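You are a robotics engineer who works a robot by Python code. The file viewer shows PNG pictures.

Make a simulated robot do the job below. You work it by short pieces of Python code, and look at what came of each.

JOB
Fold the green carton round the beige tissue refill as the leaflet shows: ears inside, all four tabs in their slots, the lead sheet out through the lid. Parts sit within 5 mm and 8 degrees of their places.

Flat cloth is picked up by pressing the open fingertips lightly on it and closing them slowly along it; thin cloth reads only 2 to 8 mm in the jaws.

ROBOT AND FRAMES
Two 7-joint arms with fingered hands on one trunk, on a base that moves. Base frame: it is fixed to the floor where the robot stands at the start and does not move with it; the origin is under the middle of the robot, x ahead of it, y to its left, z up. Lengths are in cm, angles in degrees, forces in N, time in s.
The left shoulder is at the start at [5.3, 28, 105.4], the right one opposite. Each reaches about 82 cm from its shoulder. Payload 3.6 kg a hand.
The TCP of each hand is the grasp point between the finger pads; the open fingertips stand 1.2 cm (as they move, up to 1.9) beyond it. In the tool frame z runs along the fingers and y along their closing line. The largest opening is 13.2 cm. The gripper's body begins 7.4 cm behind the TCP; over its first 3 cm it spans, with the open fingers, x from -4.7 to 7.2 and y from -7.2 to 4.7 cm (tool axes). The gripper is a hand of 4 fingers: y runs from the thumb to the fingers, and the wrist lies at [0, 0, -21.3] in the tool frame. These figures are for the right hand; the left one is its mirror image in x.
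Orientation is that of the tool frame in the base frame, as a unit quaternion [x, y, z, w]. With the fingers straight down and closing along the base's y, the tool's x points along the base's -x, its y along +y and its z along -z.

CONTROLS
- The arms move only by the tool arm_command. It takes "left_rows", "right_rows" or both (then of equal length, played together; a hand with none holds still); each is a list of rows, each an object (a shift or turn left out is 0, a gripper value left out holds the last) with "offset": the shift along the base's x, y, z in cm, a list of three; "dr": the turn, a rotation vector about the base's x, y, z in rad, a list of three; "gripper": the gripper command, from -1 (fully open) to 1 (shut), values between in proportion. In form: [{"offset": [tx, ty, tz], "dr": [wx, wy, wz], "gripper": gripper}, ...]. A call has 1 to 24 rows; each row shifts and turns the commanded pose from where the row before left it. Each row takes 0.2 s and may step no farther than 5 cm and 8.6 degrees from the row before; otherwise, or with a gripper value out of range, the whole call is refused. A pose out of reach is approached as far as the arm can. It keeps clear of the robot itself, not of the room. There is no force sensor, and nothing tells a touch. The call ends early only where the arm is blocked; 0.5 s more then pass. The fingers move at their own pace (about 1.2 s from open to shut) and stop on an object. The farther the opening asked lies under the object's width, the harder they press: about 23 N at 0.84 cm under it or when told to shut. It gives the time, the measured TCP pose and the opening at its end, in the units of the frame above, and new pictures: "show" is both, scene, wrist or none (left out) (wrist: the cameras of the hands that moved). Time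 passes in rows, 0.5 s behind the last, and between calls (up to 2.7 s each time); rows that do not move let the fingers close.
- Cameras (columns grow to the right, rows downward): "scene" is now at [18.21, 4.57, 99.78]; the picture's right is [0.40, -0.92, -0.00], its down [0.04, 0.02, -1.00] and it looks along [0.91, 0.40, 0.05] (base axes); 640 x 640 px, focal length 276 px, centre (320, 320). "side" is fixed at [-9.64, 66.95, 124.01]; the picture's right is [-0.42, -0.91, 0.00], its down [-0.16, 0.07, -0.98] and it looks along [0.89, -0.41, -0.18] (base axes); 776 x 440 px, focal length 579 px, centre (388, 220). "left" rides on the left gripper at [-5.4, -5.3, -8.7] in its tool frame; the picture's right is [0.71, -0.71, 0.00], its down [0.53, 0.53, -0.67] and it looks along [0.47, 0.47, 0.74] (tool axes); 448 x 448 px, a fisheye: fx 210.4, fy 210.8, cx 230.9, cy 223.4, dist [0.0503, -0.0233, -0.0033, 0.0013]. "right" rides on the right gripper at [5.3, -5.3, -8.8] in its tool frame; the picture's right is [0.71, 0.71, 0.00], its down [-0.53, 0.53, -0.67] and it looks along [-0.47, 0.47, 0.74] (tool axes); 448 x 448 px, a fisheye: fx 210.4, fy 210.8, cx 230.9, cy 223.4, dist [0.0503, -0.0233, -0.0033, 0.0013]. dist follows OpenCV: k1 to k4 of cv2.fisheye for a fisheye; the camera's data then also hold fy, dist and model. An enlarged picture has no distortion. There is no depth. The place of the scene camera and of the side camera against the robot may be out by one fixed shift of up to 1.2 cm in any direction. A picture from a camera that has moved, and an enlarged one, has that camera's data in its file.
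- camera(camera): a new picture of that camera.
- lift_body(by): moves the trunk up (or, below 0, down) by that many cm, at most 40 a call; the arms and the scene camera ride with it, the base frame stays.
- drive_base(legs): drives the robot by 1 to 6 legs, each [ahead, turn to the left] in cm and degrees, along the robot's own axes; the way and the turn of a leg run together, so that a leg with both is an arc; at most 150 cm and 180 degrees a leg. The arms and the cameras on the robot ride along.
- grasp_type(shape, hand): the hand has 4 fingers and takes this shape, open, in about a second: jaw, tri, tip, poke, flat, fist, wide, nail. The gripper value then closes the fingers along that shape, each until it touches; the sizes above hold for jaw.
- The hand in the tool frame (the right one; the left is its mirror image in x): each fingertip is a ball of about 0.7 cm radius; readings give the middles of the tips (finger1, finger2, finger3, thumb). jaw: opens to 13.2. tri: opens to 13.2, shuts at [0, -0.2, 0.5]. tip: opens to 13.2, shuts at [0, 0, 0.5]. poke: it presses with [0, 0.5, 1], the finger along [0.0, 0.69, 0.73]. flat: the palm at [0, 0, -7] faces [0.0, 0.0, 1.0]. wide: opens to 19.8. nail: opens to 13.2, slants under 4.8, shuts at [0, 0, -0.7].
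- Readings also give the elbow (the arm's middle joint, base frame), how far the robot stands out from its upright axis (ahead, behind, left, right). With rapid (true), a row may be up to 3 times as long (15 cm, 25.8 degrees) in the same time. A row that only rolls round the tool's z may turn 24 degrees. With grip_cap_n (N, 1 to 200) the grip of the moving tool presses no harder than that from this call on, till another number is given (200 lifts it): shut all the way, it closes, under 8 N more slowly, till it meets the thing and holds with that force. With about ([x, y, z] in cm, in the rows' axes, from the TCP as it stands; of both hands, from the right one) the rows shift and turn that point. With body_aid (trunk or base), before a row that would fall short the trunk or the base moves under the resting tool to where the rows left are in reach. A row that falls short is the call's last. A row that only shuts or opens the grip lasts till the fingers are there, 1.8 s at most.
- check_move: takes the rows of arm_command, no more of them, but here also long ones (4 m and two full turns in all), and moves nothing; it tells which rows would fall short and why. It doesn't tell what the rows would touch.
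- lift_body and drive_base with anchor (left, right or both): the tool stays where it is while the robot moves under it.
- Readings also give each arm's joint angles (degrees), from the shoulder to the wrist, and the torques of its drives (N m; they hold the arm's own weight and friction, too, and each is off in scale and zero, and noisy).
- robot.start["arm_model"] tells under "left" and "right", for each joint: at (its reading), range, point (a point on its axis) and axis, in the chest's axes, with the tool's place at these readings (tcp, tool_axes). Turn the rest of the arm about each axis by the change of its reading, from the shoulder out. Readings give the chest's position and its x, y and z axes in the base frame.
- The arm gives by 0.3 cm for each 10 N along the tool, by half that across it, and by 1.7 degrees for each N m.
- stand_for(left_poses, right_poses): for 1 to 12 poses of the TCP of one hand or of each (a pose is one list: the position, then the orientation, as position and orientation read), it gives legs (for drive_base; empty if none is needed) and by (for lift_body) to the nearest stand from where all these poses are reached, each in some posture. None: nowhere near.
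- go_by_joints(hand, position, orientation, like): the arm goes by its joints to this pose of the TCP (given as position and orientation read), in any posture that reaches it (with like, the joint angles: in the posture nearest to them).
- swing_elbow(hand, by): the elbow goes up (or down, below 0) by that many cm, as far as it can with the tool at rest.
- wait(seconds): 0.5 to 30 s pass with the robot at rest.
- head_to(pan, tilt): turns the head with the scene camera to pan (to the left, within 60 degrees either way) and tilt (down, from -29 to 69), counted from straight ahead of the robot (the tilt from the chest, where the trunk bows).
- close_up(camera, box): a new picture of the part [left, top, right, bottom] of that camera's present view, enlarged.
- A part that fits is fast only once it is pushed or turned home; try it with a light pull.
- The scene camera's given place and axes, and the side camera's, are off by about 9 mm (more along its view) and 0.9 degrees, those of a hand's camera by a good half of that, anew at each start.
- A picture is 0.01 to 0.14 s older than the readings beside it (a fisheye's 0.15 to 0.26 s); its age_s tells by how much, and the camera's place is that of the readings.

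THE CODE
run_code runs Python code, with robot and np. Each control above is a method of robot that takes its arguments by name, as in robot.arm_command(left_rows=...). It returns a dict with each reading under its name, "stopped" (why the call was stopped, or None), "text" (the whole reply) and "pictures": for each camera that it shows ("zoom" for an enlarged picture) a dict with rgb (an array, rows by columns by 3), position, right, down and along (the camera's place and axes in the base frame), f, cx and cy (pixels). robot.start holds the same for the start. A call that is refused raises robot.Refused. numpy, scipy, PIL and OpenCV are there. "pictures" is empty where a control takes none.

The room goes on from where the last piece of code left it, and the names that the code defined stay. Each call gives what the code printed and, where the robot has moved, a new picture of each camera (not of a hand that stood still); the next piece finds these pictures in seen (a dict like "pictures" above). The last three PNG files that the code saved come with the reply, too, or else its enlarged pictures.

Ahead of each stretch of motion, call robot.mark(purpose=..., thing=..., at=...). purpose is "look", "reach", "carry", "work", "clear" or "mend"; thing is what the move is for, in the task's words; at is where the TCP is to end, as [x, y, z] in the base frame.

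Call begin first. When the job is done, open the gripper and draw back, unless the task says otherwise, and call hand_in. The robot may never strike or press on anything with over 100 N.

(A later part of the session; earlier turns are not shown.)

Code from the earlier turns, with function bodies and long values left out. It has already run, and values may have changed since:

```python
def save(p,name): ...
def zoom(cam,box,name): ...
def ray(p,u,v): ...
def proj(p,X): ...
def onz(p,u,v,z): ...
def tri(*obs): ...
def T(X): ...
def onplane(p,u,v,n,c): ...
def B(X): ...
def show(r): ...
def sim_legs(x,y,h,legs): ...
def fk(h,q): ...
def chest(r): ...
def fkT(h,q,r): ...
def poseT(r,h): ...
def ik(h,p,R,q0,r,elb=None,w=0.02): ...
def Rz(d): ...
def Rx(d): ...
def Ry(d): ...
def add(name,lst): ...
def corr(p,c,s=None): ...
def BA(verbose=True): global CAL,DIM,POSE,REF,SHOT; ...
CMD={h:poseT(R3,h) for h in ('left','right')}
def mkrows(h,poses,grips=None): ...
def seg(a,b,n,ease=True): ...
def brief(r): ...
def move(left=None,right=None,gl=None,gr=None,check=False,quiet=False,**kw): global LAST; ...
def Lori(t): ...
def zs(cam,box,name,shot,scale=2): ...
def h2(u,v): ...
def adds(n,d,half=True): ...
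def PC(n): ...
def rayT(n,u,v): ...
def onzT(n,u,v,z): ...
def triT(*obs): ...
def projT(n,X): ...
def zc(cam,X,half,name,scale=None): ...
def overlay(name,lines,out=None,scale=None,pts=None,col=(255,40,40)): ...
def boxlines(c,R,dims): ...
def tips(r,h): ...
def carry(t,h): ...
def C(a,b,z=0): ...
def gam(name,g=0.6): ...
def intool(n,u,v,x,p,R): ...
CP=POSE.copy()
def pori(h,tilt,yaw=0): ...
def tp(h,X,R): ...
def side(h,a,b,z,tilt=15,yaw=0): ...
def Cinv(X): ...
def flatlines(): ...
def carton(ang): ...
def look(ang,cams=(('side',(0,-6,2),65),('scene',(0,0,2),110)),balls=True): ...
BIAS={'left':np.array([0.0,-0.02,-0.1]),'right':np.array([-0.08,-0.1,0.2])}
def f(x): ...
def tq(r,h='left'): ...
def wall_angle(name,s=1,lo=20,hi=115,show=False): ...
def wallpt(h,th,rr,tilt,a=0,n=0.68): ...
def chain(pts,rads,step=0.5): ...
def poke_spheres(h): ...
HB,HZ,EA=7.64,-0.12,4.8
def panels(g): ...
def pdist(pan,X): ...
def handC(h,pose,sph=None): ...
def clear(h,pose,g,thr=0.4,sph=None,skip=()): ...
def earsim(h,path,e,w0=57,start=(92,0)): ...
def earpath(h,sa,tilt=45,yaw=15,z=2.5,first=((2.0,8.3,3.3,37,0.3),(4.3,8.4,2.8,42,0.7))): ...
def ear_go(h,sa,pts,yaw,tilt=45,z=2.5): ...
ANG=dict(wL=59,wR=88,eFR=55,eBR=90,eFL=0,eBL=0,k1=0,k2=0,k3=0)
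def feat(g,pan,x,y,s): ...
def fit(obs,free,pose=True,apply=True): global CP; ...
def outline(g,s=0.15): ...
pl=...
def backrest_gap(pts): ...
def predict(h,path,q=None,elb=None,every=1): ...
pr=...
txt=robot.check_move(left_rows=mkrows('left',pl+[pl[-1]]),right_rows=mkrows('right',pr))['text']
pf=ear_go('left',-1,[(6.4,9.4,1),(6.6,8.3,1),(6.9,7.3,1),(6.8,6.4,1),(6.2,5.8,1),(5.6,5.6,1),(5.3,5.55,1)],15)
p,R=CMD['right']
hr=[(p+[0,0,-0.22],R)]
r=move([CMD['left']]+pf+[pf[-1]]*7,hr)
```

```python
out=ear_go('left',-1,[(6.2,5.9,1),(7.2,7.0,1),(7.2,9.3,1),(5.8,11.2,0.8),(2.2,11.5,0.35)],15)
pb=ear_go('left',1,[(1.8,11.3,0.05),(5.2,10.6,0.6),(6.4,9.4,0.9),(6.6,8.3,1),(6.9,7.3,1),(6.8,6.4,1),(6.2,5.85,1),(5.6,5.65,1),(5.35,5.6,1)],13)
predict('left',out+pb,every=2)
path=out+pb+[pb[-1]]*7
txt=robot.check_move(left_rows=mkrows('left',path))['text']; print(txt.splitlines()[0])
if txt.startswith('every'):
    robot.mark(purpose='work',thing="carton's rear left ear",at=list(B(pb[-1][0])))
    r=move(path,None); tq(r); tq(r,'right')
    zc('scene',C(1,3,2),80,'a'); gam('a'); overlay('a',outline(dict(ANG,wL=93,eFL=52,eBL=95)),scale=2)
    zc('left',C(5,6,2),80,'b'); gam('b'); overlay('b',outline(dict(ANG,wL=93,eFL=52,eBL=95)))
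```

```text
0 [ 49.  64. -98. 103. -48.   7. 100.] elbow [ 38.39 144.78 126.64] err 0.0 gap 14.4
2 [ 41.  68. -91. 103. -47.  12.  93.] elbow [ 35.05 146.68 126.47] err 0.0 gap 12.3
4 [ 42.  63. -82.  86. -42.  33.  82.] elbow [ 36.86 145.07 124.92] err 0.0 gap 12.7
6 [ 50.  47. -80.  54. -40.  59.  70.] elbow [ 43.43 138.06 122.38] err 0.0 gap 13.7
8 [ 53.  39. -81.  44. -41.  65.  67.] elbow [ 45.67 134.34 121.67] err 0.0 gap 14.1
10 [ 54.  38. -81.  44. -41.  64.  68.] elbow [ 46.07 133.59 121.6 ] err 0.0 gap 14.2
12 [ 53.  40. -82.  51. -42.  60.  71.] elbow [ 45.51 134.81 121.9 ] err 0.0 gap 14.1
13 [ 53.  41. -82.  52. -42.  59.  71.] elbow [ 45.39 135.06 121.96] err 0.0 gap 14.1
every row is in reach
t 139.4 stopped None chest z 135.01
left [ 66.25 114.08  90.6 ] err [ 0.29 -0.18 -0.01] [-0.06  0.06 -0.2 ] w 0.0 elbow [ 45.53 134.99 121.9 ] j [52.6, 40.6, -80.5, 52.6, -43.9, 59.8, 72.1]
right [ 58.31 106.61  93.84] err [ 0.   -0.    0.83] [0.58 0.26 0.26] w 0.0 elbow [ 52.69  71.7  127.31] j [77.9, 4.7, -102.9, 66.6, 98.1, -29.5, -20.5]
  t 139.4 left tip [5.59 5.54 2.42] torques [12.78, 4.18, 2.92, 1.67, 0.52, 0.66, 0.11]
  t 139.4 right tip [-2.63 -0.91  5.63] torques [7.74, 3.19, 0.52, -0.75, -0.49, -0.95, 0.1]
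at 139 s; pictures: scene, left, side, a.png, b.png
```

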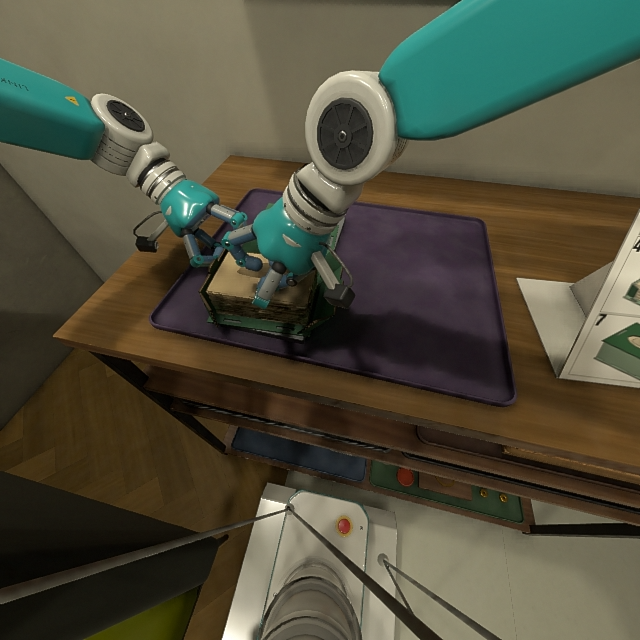

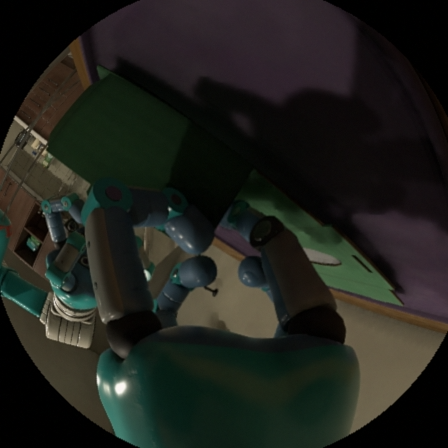

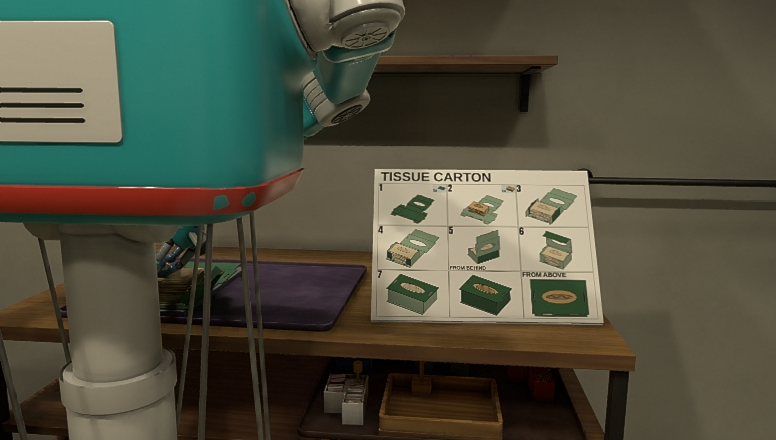

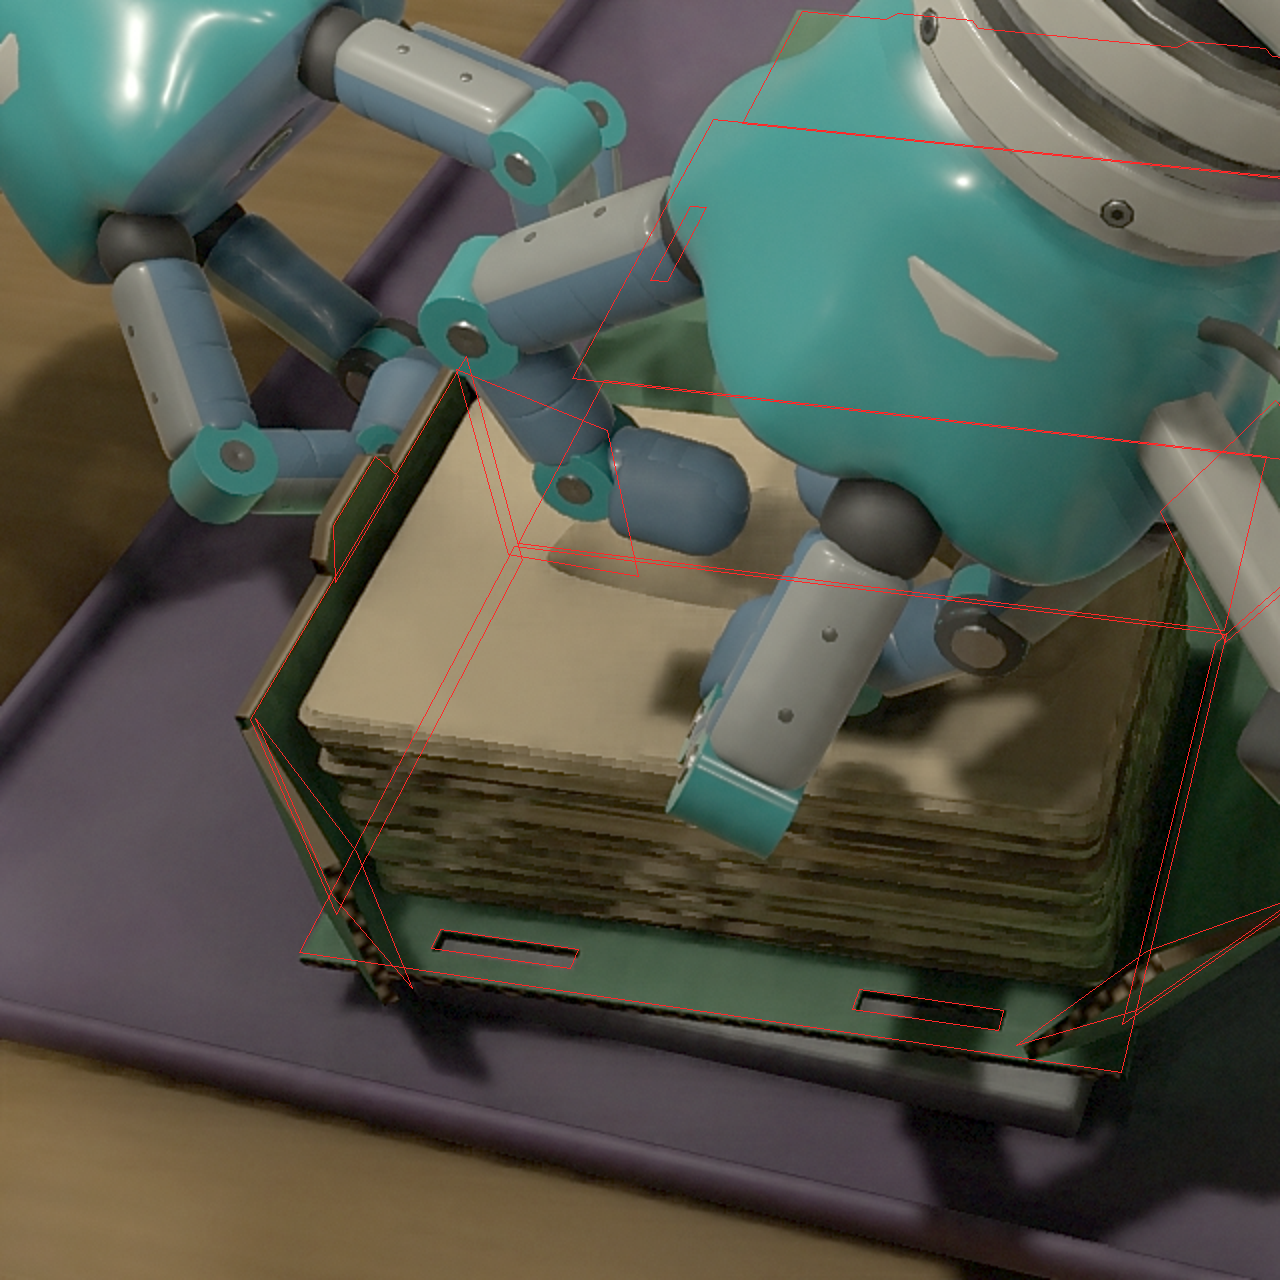

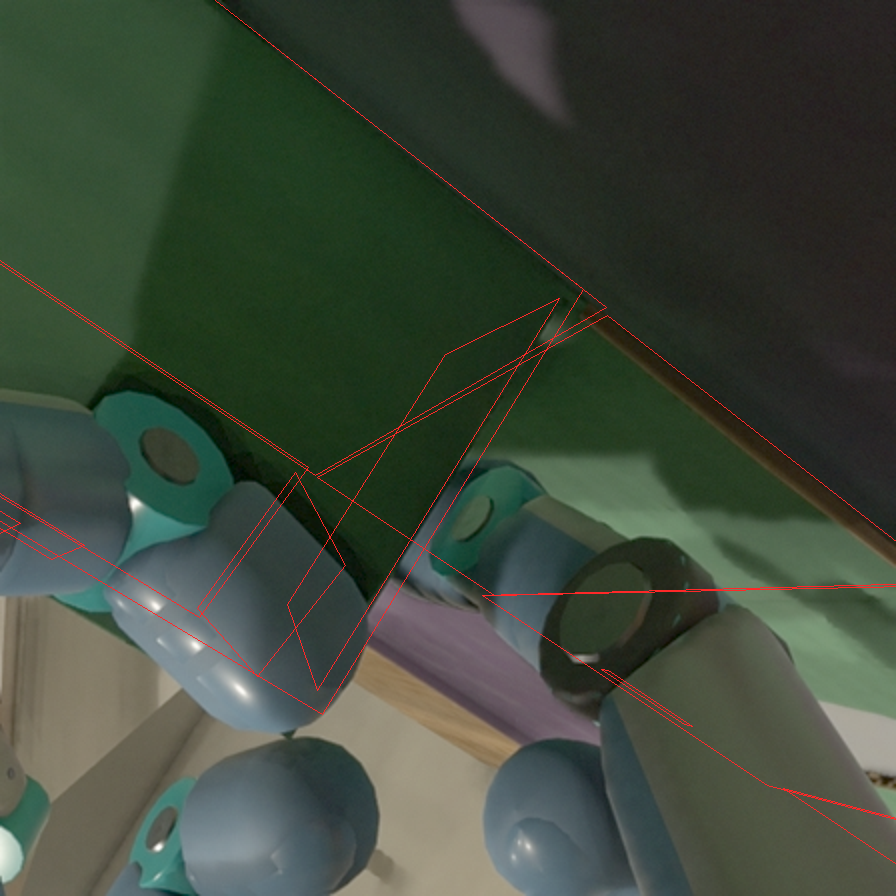

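```python
ANG.update(eFL=46,eBL=48)
pl=ear_go('left',1,[(6.1,5.9,1),(7.1,7.1,1),(7.3,9.4,0.8)],13)+[side('left',*x) for x in [(7.5,11.6,3.6,40,-6),(7.8,13.8,5.0,33,-3),(8.1,15.6,6.0,25.5,0),(8.4,17.0,6.4,18,3),(8.7,18.2,6.3,10.5,6),(9.0,19.0,5.9,3,9),(9.2,19.5,5.4,-4,11),(9.3,19.7,5.0,-10,12)]]
for p_ in pl[2:]: print(clear('left',p_,ANG),end=' ')
predict('left',pl,every=5)
txt=robot.check_move(left_rows=mkrows('left',pl))['text']; print(txt.splitlines()[0])
if txt.startswith('every'):
    robot.mark(purpose='reach',thing="carton's back wall",at=list(B(C(9.3,19.3,-0.7))))
    r=move(pl,None)
    r=robot.grasp_type(shape='wide',hand='left'); LAST=r; print(r['left_fingertips'],r['left_grip_width']); print([Cinv(t) for t in tips(r,'left')])
    zc('scene',C(8,15,5),90,'a'); gam('a'); overlay('a',outline(ANG),pts=[(t,0.7) for t in tips(r,'left')],scale=2)
    zc('left',C(9,8,0),70,'b'); gam('b'); overlay('b',outline(ANG),pts=[(t,0.7) for t in tips(r,'left')])
```

```text
{'sx--wL': 0.39} {} {} {} {} {} {} {} {} 0 [ 53.  40. -80.  49. -43.  61.  71.] elbow [ 45.69 134.51 121.64] err 0.0 gap 14.1
5 [ 62.  56. -92.  70. -57.  48.  98.] elbow [ 44.57 140.58 129.48] err 0.0 gap 17.5
10 [  77.   44. -114.   68.  -82.   55.  142.] elbow [ 50.02 133.85 133.04] err 0.0 gap 19.4
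every row is in reach
t 142.2 stopped None chest z 134.64
left [ 69.02 128.08  93.22] err [-0.05 -0.06 -0.12] [ 0.08  0.59 -0.12] w 0.0 elbow [ 49.79 133.8  133.06] j [78.1, 44.3, -113.6, 68.6, -81.2, 56.3, 142.0]
right [ 58.5  106.67  93.81] err [0.2  0.06 0.8 ] [0.75 0.08 0.21] w 0.0 elbow [ 52.74  71.8  127.18] j [78.5, 5.2, -103.0, 67.6, 97.7, -29.3, -19.5]
[[-10.18, 0.04, -1.43], [0.04, 10.2, -1.58], [10.23, 0.04, -1.47], [-0.07, -10.01, -1.31]] 19.07
[array([-0.63, 17.32,  6.89]), array([11.42,  9.61,  5.16]), array([19.35, 21.51,  6.74]), array([ 7.24, 29.1 ,  8.44])]
at 143 s; pictures: scene, left, side, a.png, b.png
```

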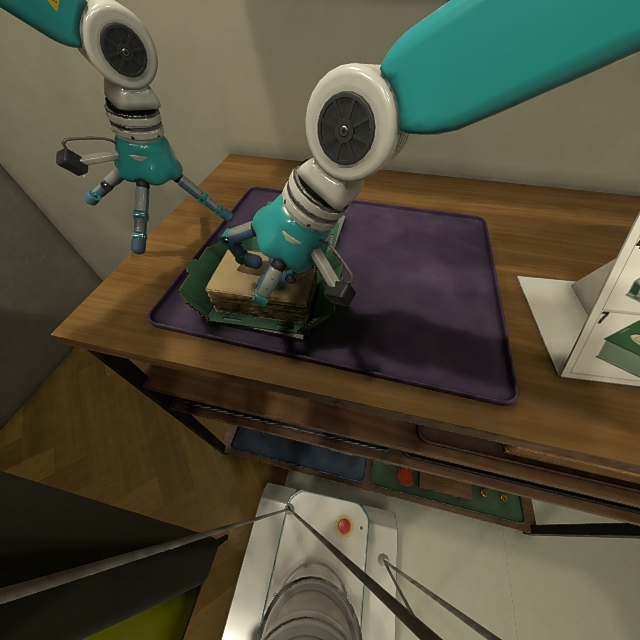

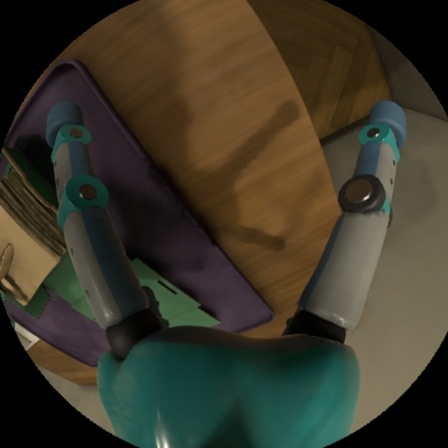

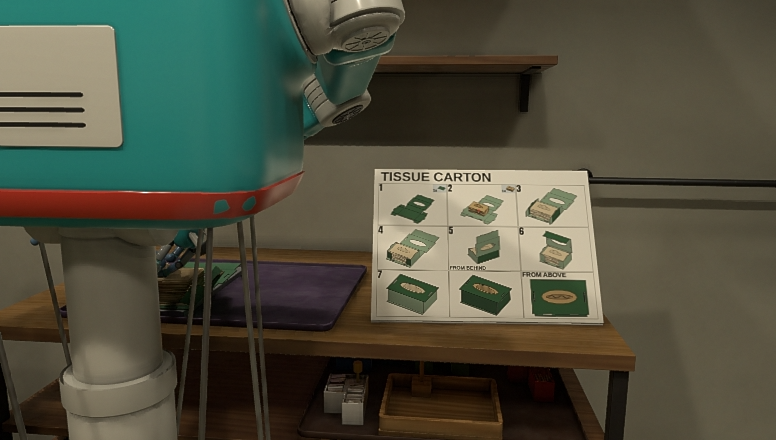

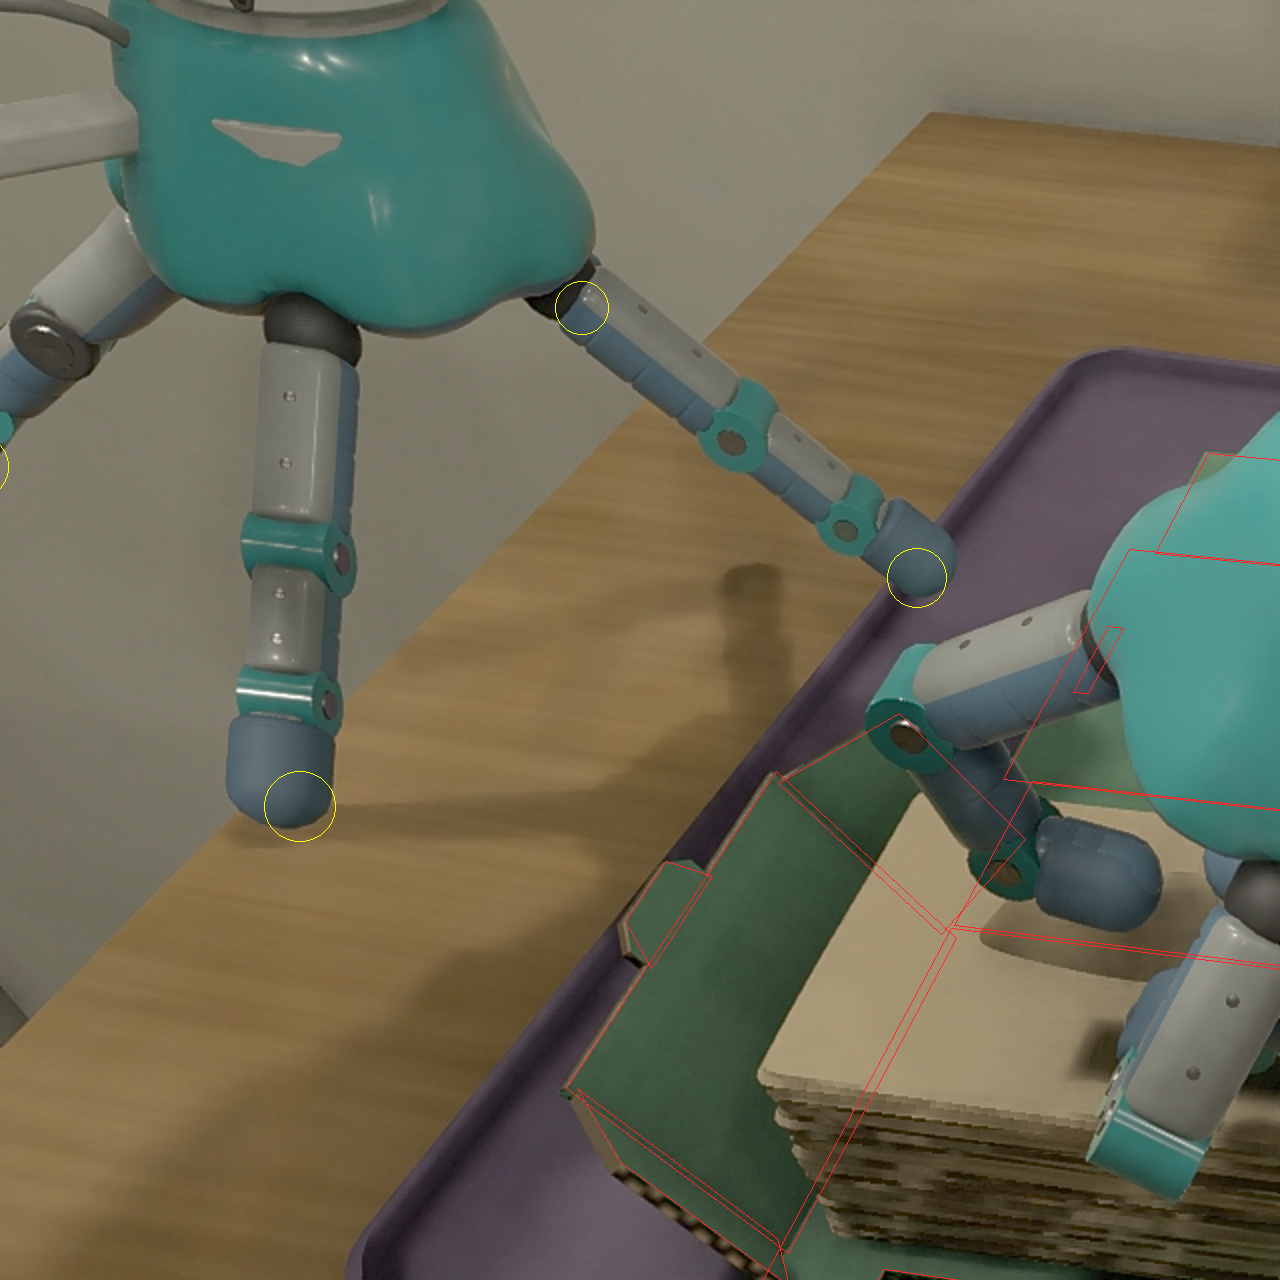

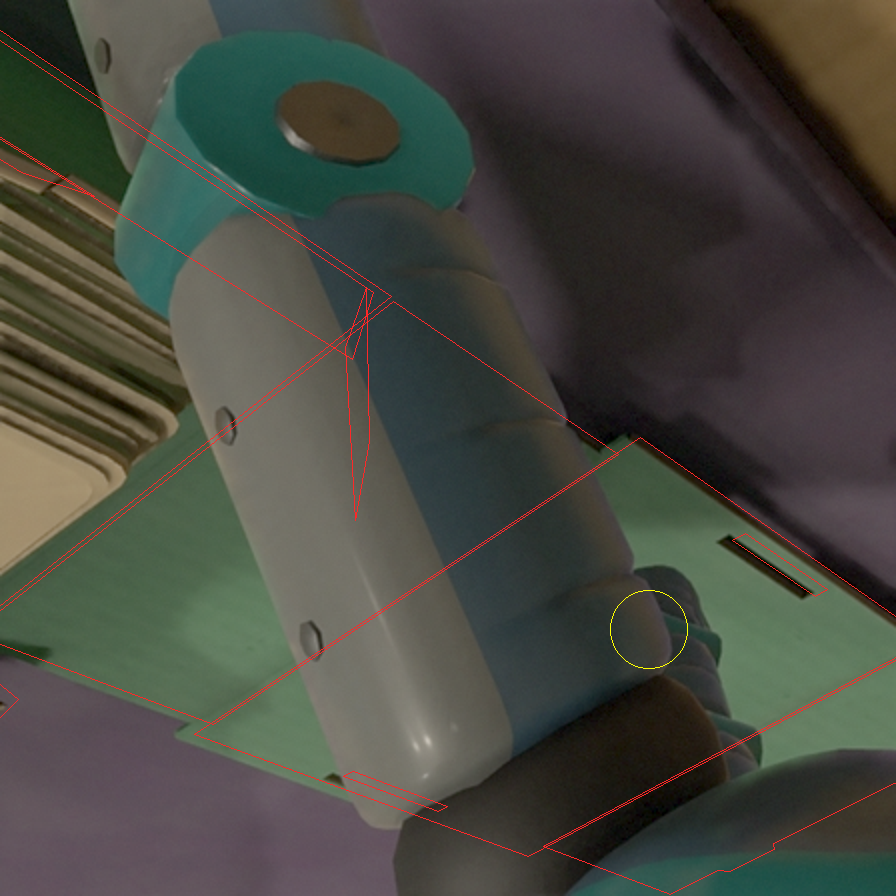

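```python
def open_spheres(h,r_=10.45,z=-1.8):
    S=[];N=[]
    for nm,(cx,cy) in (('f2',(0,1)),('fx+',(1,0)),('fx-',(-1,0)),('th',(0,-1))):
        b=np.array([3.7,-7.9]); t=np.array([r_,z]); d=(t-b)/np.linalg.norm(t-b); back=np.array([d[1],-d[0]])
        if r_>8.5: P2=[b,t-1.9*d+0.15*back]; c0,c1=t-1.2*d+0.2*back,t-0.1*d+0.2*back
        else:
            k=np.array([3.7+(r_+3.2)*0.28,-4.3]); j=t+[0.6+(7.3-r_)*0.12-0.9*(r_>6),-1.7]; P2=[b,k,j]; c0,c1=t+(j-t)*0.6+[0.15,0],t+[0.15,-0.05]
        f=chain([(p_[0]*cx,p_[0]*cy,p_[1]) for p_ in P2],[0.75,0.7])+chain([(p_[0]*cx,p_[0]*cy,p_[1]) for p_ in (c0,c1)],[0.85],0.3); S+=f; N+=[nm]*len(f)
    sx=1 if h=='right' else -1
    S+=[[0,0,-11,4.2],[5.4*sx,-5.4,-9.6,1.9]]; N+=['palm','cam']
    return np.array(S),np.array(N)
F2=np.array([0,10.45,-1.8])
def wp(a,b,z,tilt=-10,yaw=12):
    R=pori('left',tilt,yaw); return (C(a,b,z)-R@F2-BIAS['left'],R)
pl=seg(CMD['left'],wp(12,9.95,-0.35),5)
print(clear('left',pl[-1],ANG,0.8,open_spheres('left')))
txt=robot.check_move(left_rows=mkrows('left',pl))['text']; print(txt.splitlines()[0])
if txt.startswith('every'):
    r=move(pl,None); print(r['left_fingertips']); print([Cinv(t) for t in tips(r,'left')])
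    zc('scene',C(10,10,1),55,'a'); gam('a'); overlay('a',outline(ANG),pts=[(t,0.7) for t in tips(r,'left')],scale=2)
    zc('left',C(14,8,0),60,'b'); gam('b'); overlay('b',outline(ANG),pts=[(t,0.7) for t in tips(r,'left')])
```

```text
{'f2-lid': 0.59, 'f2-tray': 0.42}
every row is in reach
t 144.7 stopped None chest z 134.64
left [ 69.53 128.64  87.58] err [-0.01 -0.14  0.06] [-0.06  0.65 -0.11] w 19.62 elbow [ 49.74 131.82 127.9 ] j [70.4, 37.5, -112.3, 55.4, -80.2, 53.6, 136.1]
right [ 58.43 106.57  93.85] err [ 0.13 -0.04  0.84] [0.75 0.08 0.21] w 0.0 elbow [ 52.52  72.16 127.31] j [78.5, 5.1, -103.0, 67.5, 97.7, -29.4, -19.5]
[[-10.34, 0.07, -1.77], [0.04, 10.2, -1.58], [10.45, 0.06, -1.67], [0.01, -10.47, -1.93]]
[array([-0.21, 17.73,  1.63]), array([11.97, 10.14, -0.45]), array([20.13, 22.04,  1.3 ]), array([ 7.81, 30.  ,  3.52])]
at 145 s; pictures: scene, left, side, a.png, b.png
```

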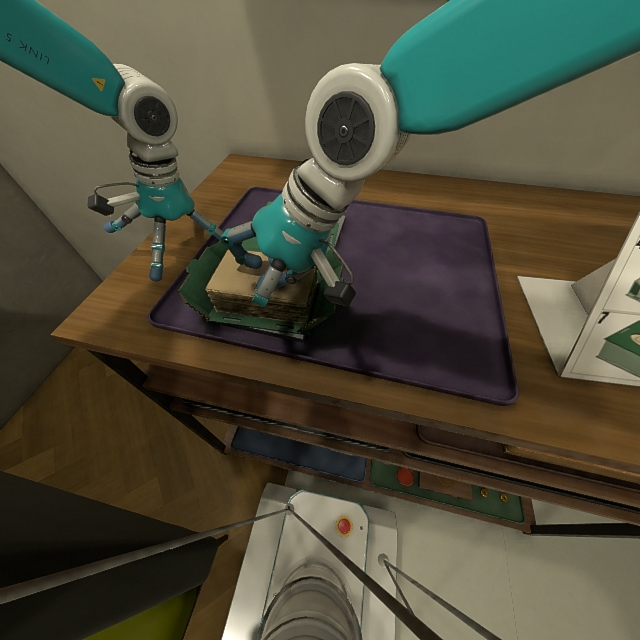

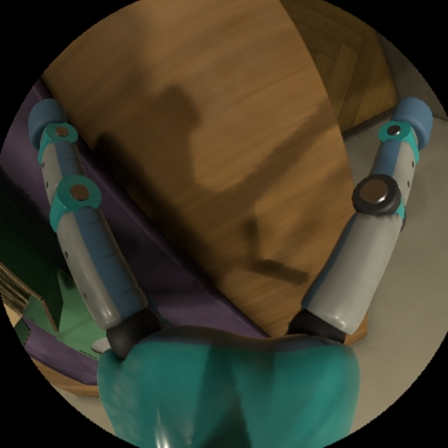

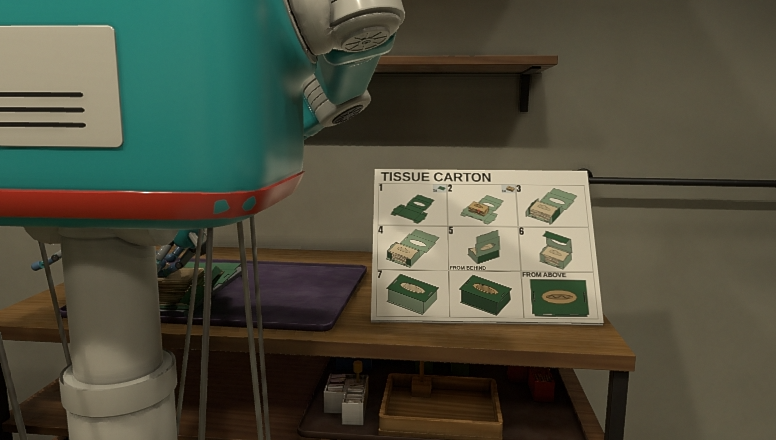

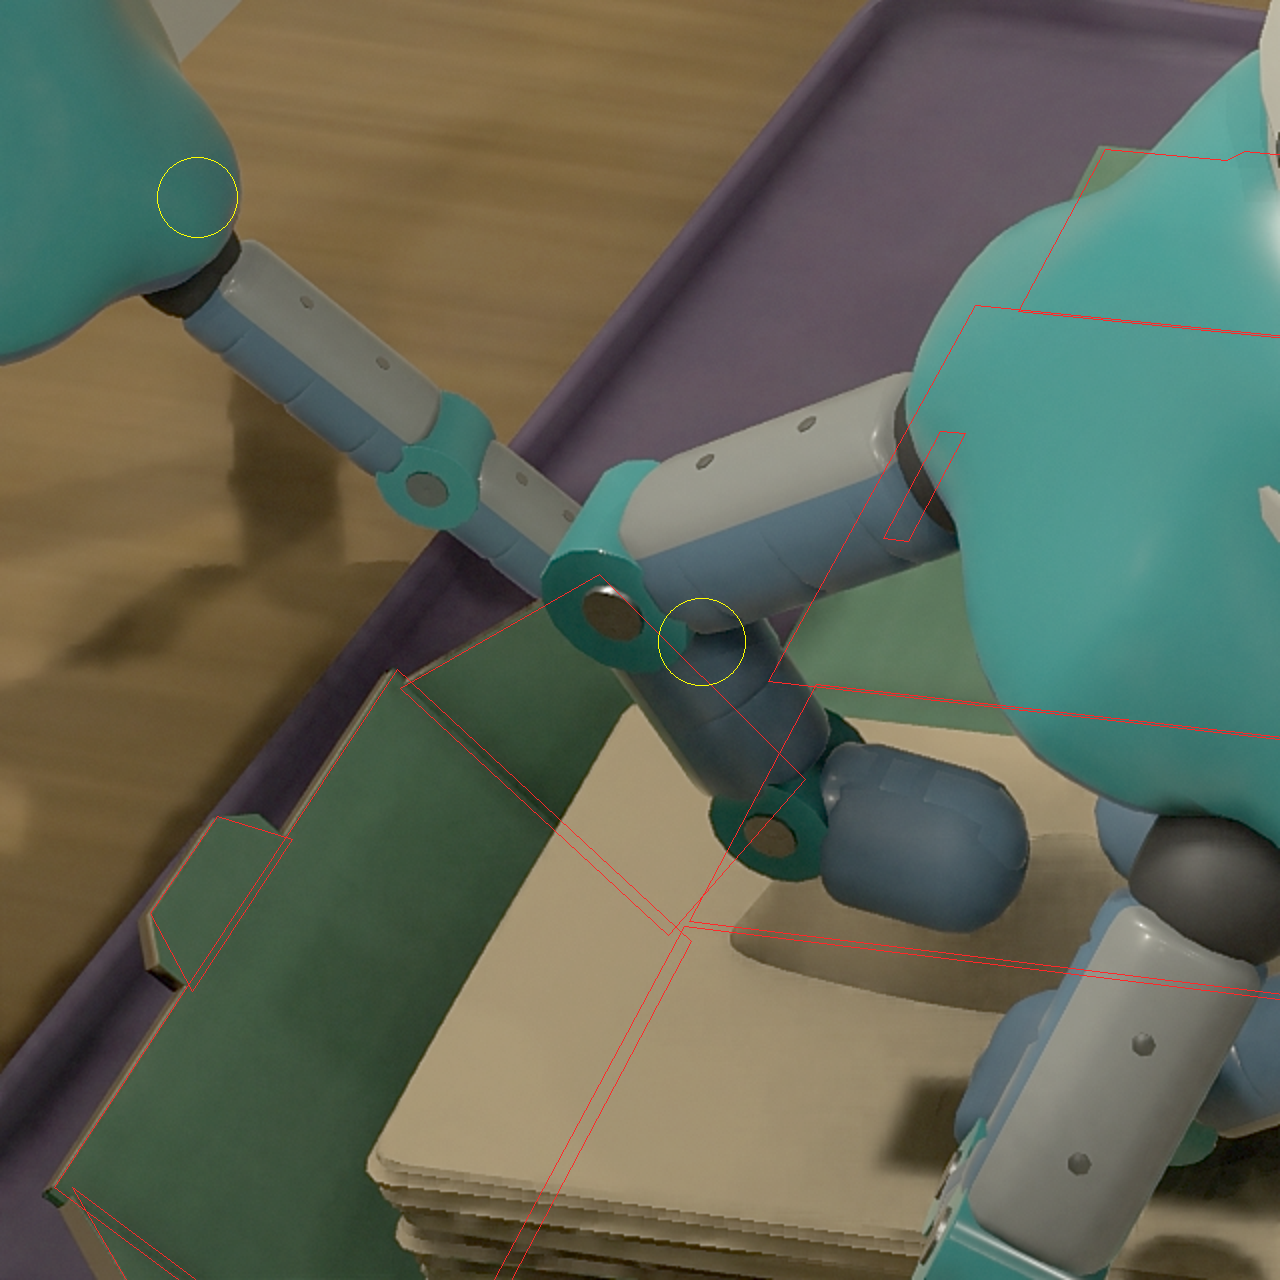

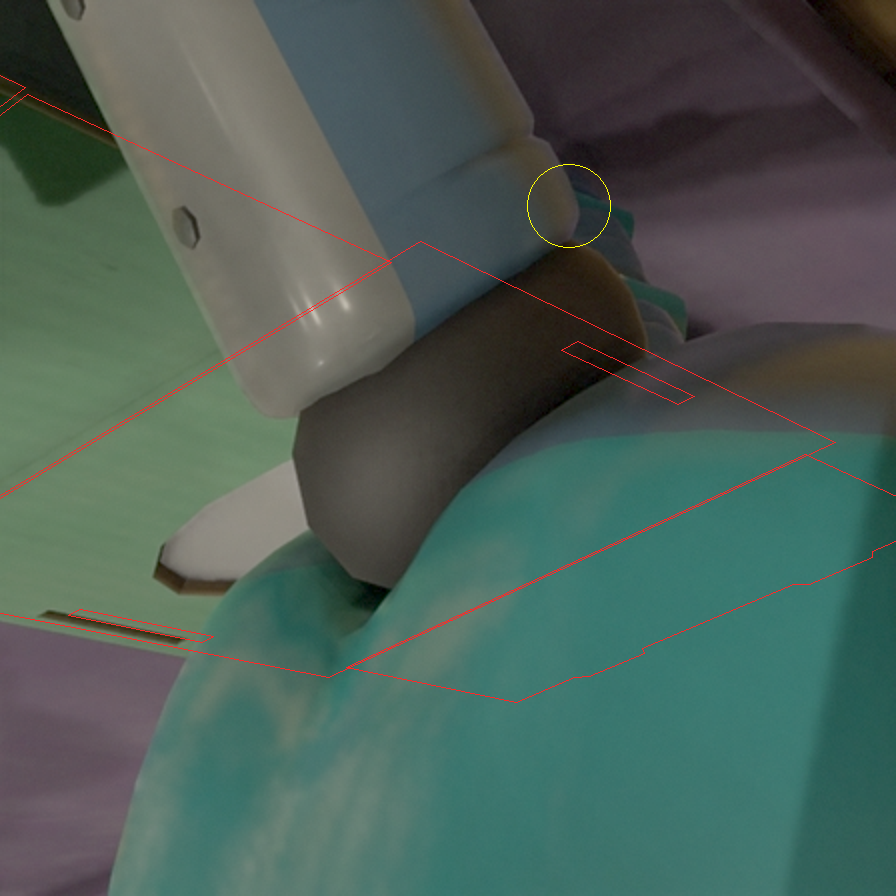

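```python
for tl,yw in [(30,0),(30,-20),(35,-30),(35,-40)]:
    p_=side('right',-2.6,0.9,5.6,tl,yw)
    print(tl,yw,p_[1][:,2],clear('right',p_,dict(ANG,k1=94,k2=10),2.0,skip=('wR','tabR','eFR','eBR')),clear('right',p_,dict(ANG,k1=90,k2=5,k3=100),2.0,skip=('wR','tabR','eFR','eBR')))
sph=open_spheres('left')
def lidpt(phi,L,n):
    t=np.radians(phi); return 5.2+L*np.cos(t)+n*np.sin(t), HZ+L*np.sin(t)-n*np.cos(t)
for phi,n in [(0,0.6),(5,0.6),(15,0.65),(30,0.7),(45,0.8),(60,0.9),(75,0.95),(90,0.95)]:
    a_,z_=lidpt(phi,6.8,n); o=[]
    for b_ in np.arange(9.6,6.5,-0.05):
        c=clear('left',wp(a_,b_,z_),dict(ANG,k1=phi),0.0,sph)
        if c: break
    print(phi,round(a_,2),round(z_,2),'b',round(b_,2),c)
```

```text
30 0 [-0.03  0.5  -0.87] {'sx--lid': -0.42, 'palm-lid': 0.54, 'palm-flap': 0.39, 'thumb-refill': -0.13} {'sx--lid': 0.64, 'sx--flap': 1.29, 'palm-flap': -2.34, 'top-flap': 0.74, 'thumb-refill': -0.13}
30 -20 [ 0.15  0.48 -0.87] {'sx--lid': 0.7, 'thumb-refill': -0.13} {'sx--lid': 1.79, 'sx--flap': 0.87, 'palm-flap': -0.51, 'top-flap': 0.73, 'thumb-refill': -0.13}
35 -30 [ 0.26  0.51 -0.82] {'sx--lid': 1.69, 'thumb-refill': -0.16} {'sx--flap': 1.34, 'palm-flap': 0.71, 'top-flap': 0.75, 'thumb-refill': -0.16}
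35 -40 [ 0.34  0.46 -0.82] {'thumb-refill': -0.16} {'sx--flap': 1.9, 'palm-flap': 1.66, 'top-flap': 0.65, 'thumb-refill': -0.16}
0 12.0 -0.72 b 9.6 {'f2-tray': 0.05}
5 12.03 -0.13 b 9.6 {'f2-tray': 0.65}
15 11.94 1.01 b 9.3 {'f2-lid': -0.01}
30 11.44 2.67 b 9.25 {'f2-lid': -0.02}
45 10.57 4.12 b 9.15 {'f2-lid': -0.03}
60 9.38 5.32 b 9.0 {'f2-lid': -0.03}
75 7.88 6.2 b 8.85 {'f2-lid': -0.01}
90 6.15 6.68 b 8.7 {'f2-lid': -0.01}
at 145 s; pictures: none, as the robot has not moved
```

```python
pr=[side('right',*x) for x in [(-2.6,0.9,6.0,30,-3),(-2.6,0.9,6.4,31,-10),(-2.6,0.8,6.5,32,-18),(-2.6,0.7,6.5,33,-26),(-2.6,0.6,6.3,34,-32),(-2.6,0.6,5.8,35,-35),(-2.6,0.6,5.3,35,-35),(-2.6,0.6,5.0,35,-35)]]
predict('right',pr,every=7)
pl=[CMD['left']]*7+[wp(12,9.7,-0.6),wp(12,9.15,-0.64),wp(12.02,8.95,-0.3),wp(12.02,8.82,0.3),wp(11.93,8.72,1.1),wp(11.75,8.65,1.9),wp(11.5,8.6,2.65)]
txt=robot.check_move(left_rows=mkrows('left',pl),right_rows=mkrows('right',pr+[pr[-1]]*(len(pl)-len(pr))))['text']; print(txt.splitlines()[0])
if txt.startswith('every'):
    robot.mark(purpose='work',thing="carton's back wall",at=list(B(wp(6,7.4,6.7)[0])))
    r=move(pl,pr); print(r['left_fingertips'],Cinv(tips(r,'left')[1])); tq(r); tq(r,'right')
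    zc('scene',C(10,6,5),85,'a'); gam('a'); overlay('a',outline(dict(ANG,k1=32)),pts=[(t,0.7) for t in tips(r,'left')],scale=2)
    zc('side',C(12,-4,5),80,'b'); gam('b'); overlay('b',outline(dict(ANG,k1=32)))
```

```text
0 [  80.    5. -105.   69.   95.  -28.  -11.] elbow [ 52.77  72.27 128.04] err 0.0 gap 38.6
7 [ 69.   5. -97.  79.  38. -42.  56.] elbow [ 51.21  70.42 122.68] err 0.0 gap 33.0
every row is in reach
t 148.0 stopped None chest z 134.85
left [ 69.07 127.32  90.55] err [-0.04 -0.08  0.03] [-0.02  0.54 -0.12] w 19.56 elbow [ 50.44 132.31 130.63] j [74.6, 40.5, -113.1, 63.5, -81.6, 54.8, 141.3]
right [ 58.07 106.96  93.53] err [ 0.08 -0.03  0.58] [ 0.37 -0.06  0.09] w 0.0 elbow [ 51.9   71.47 125.43] j [74.8, 4.8, -102.7, 80.3, 38.6, -38.7, 63.9]
[[-10.34, 0.07, -1.77], [-0.03, 10.44, -1.81], [10.34, 0.04, -1.87], [0.01, -10.47, -1.93]] [11.44  8.57  2.7 ]
  t 148.0 left tip [ 7.28 28.71  6.49] torques [15.65, 5.27, 2.72, -0.79, -0.08, 0.2, 0.11]
  t 148.0 right tip [-2.58 -0.49  5.57] torques [7.76, 1.94, 3.22, 0.61, 0.64, -0.36, 0.09]
at 148 s; pictures: scene, right, left, side, a.png, b.png
```

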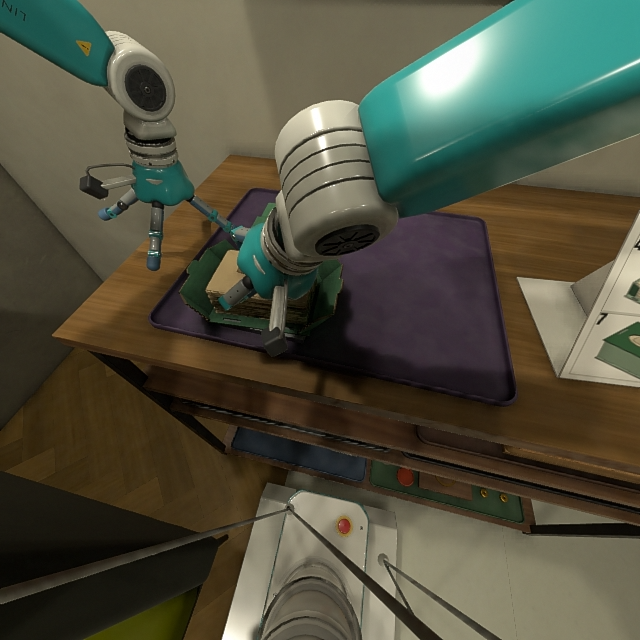

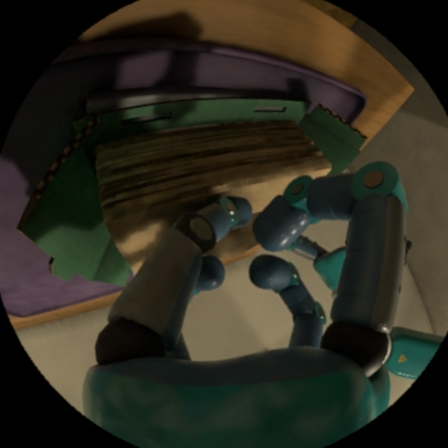

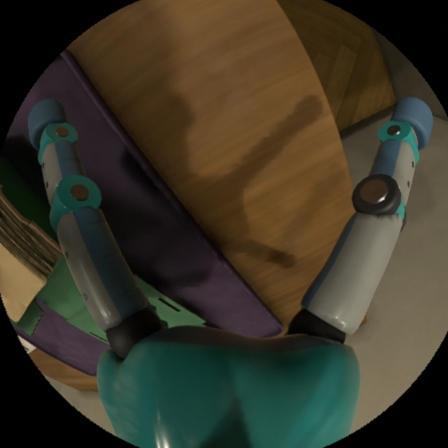

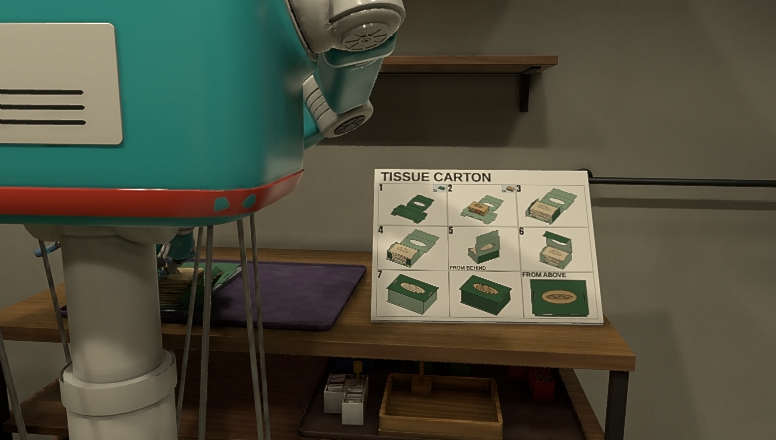

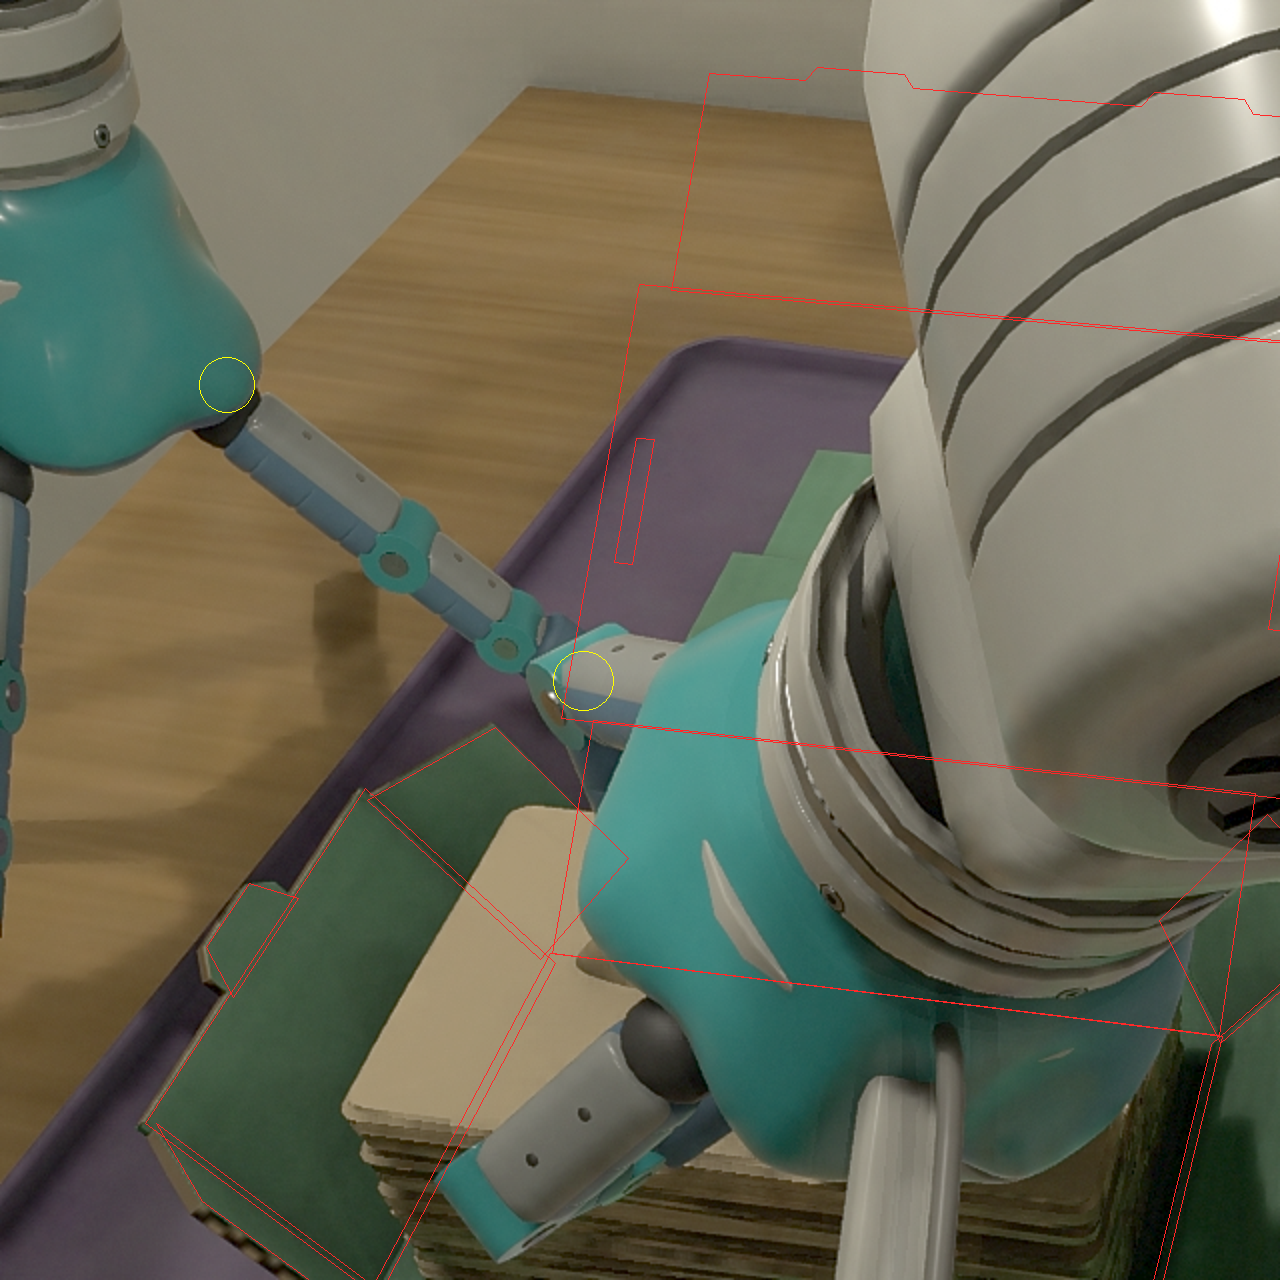

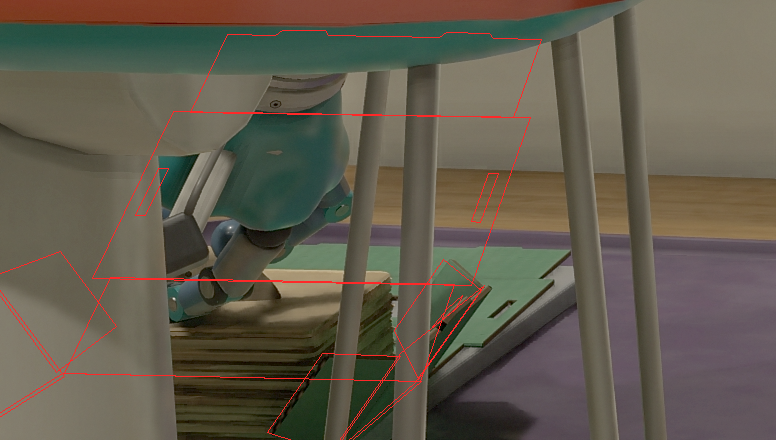

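```python
print(Cinv(onzT('a',*h2(817,451),CP[2])),Cinv(onzT('a',*h2(733,553),CP[2])))
zc('left',C(15,8,0),45,'b'); gam('b'); overlay('b',outline(ANG),pts=[(tips(LAST,'left')[1],0.7)])
zc('right',C(11.5,9,2),45,'c'); gam('c'); overlay('c',outline(ANG),pts=[(tips(LAST,'left')[1],0.7)])
zc('side',C(11.5,8,2),65,'d'); gam('d'); overlay('d',outline(ANG),pts=[(tips(LAST,'left')[1],0.7)])
```

```text
[26.48  7.76  0.  ] [21.12  8.55  0.  ]
at 148 s; pictures: b.png, c.png, d.png
```

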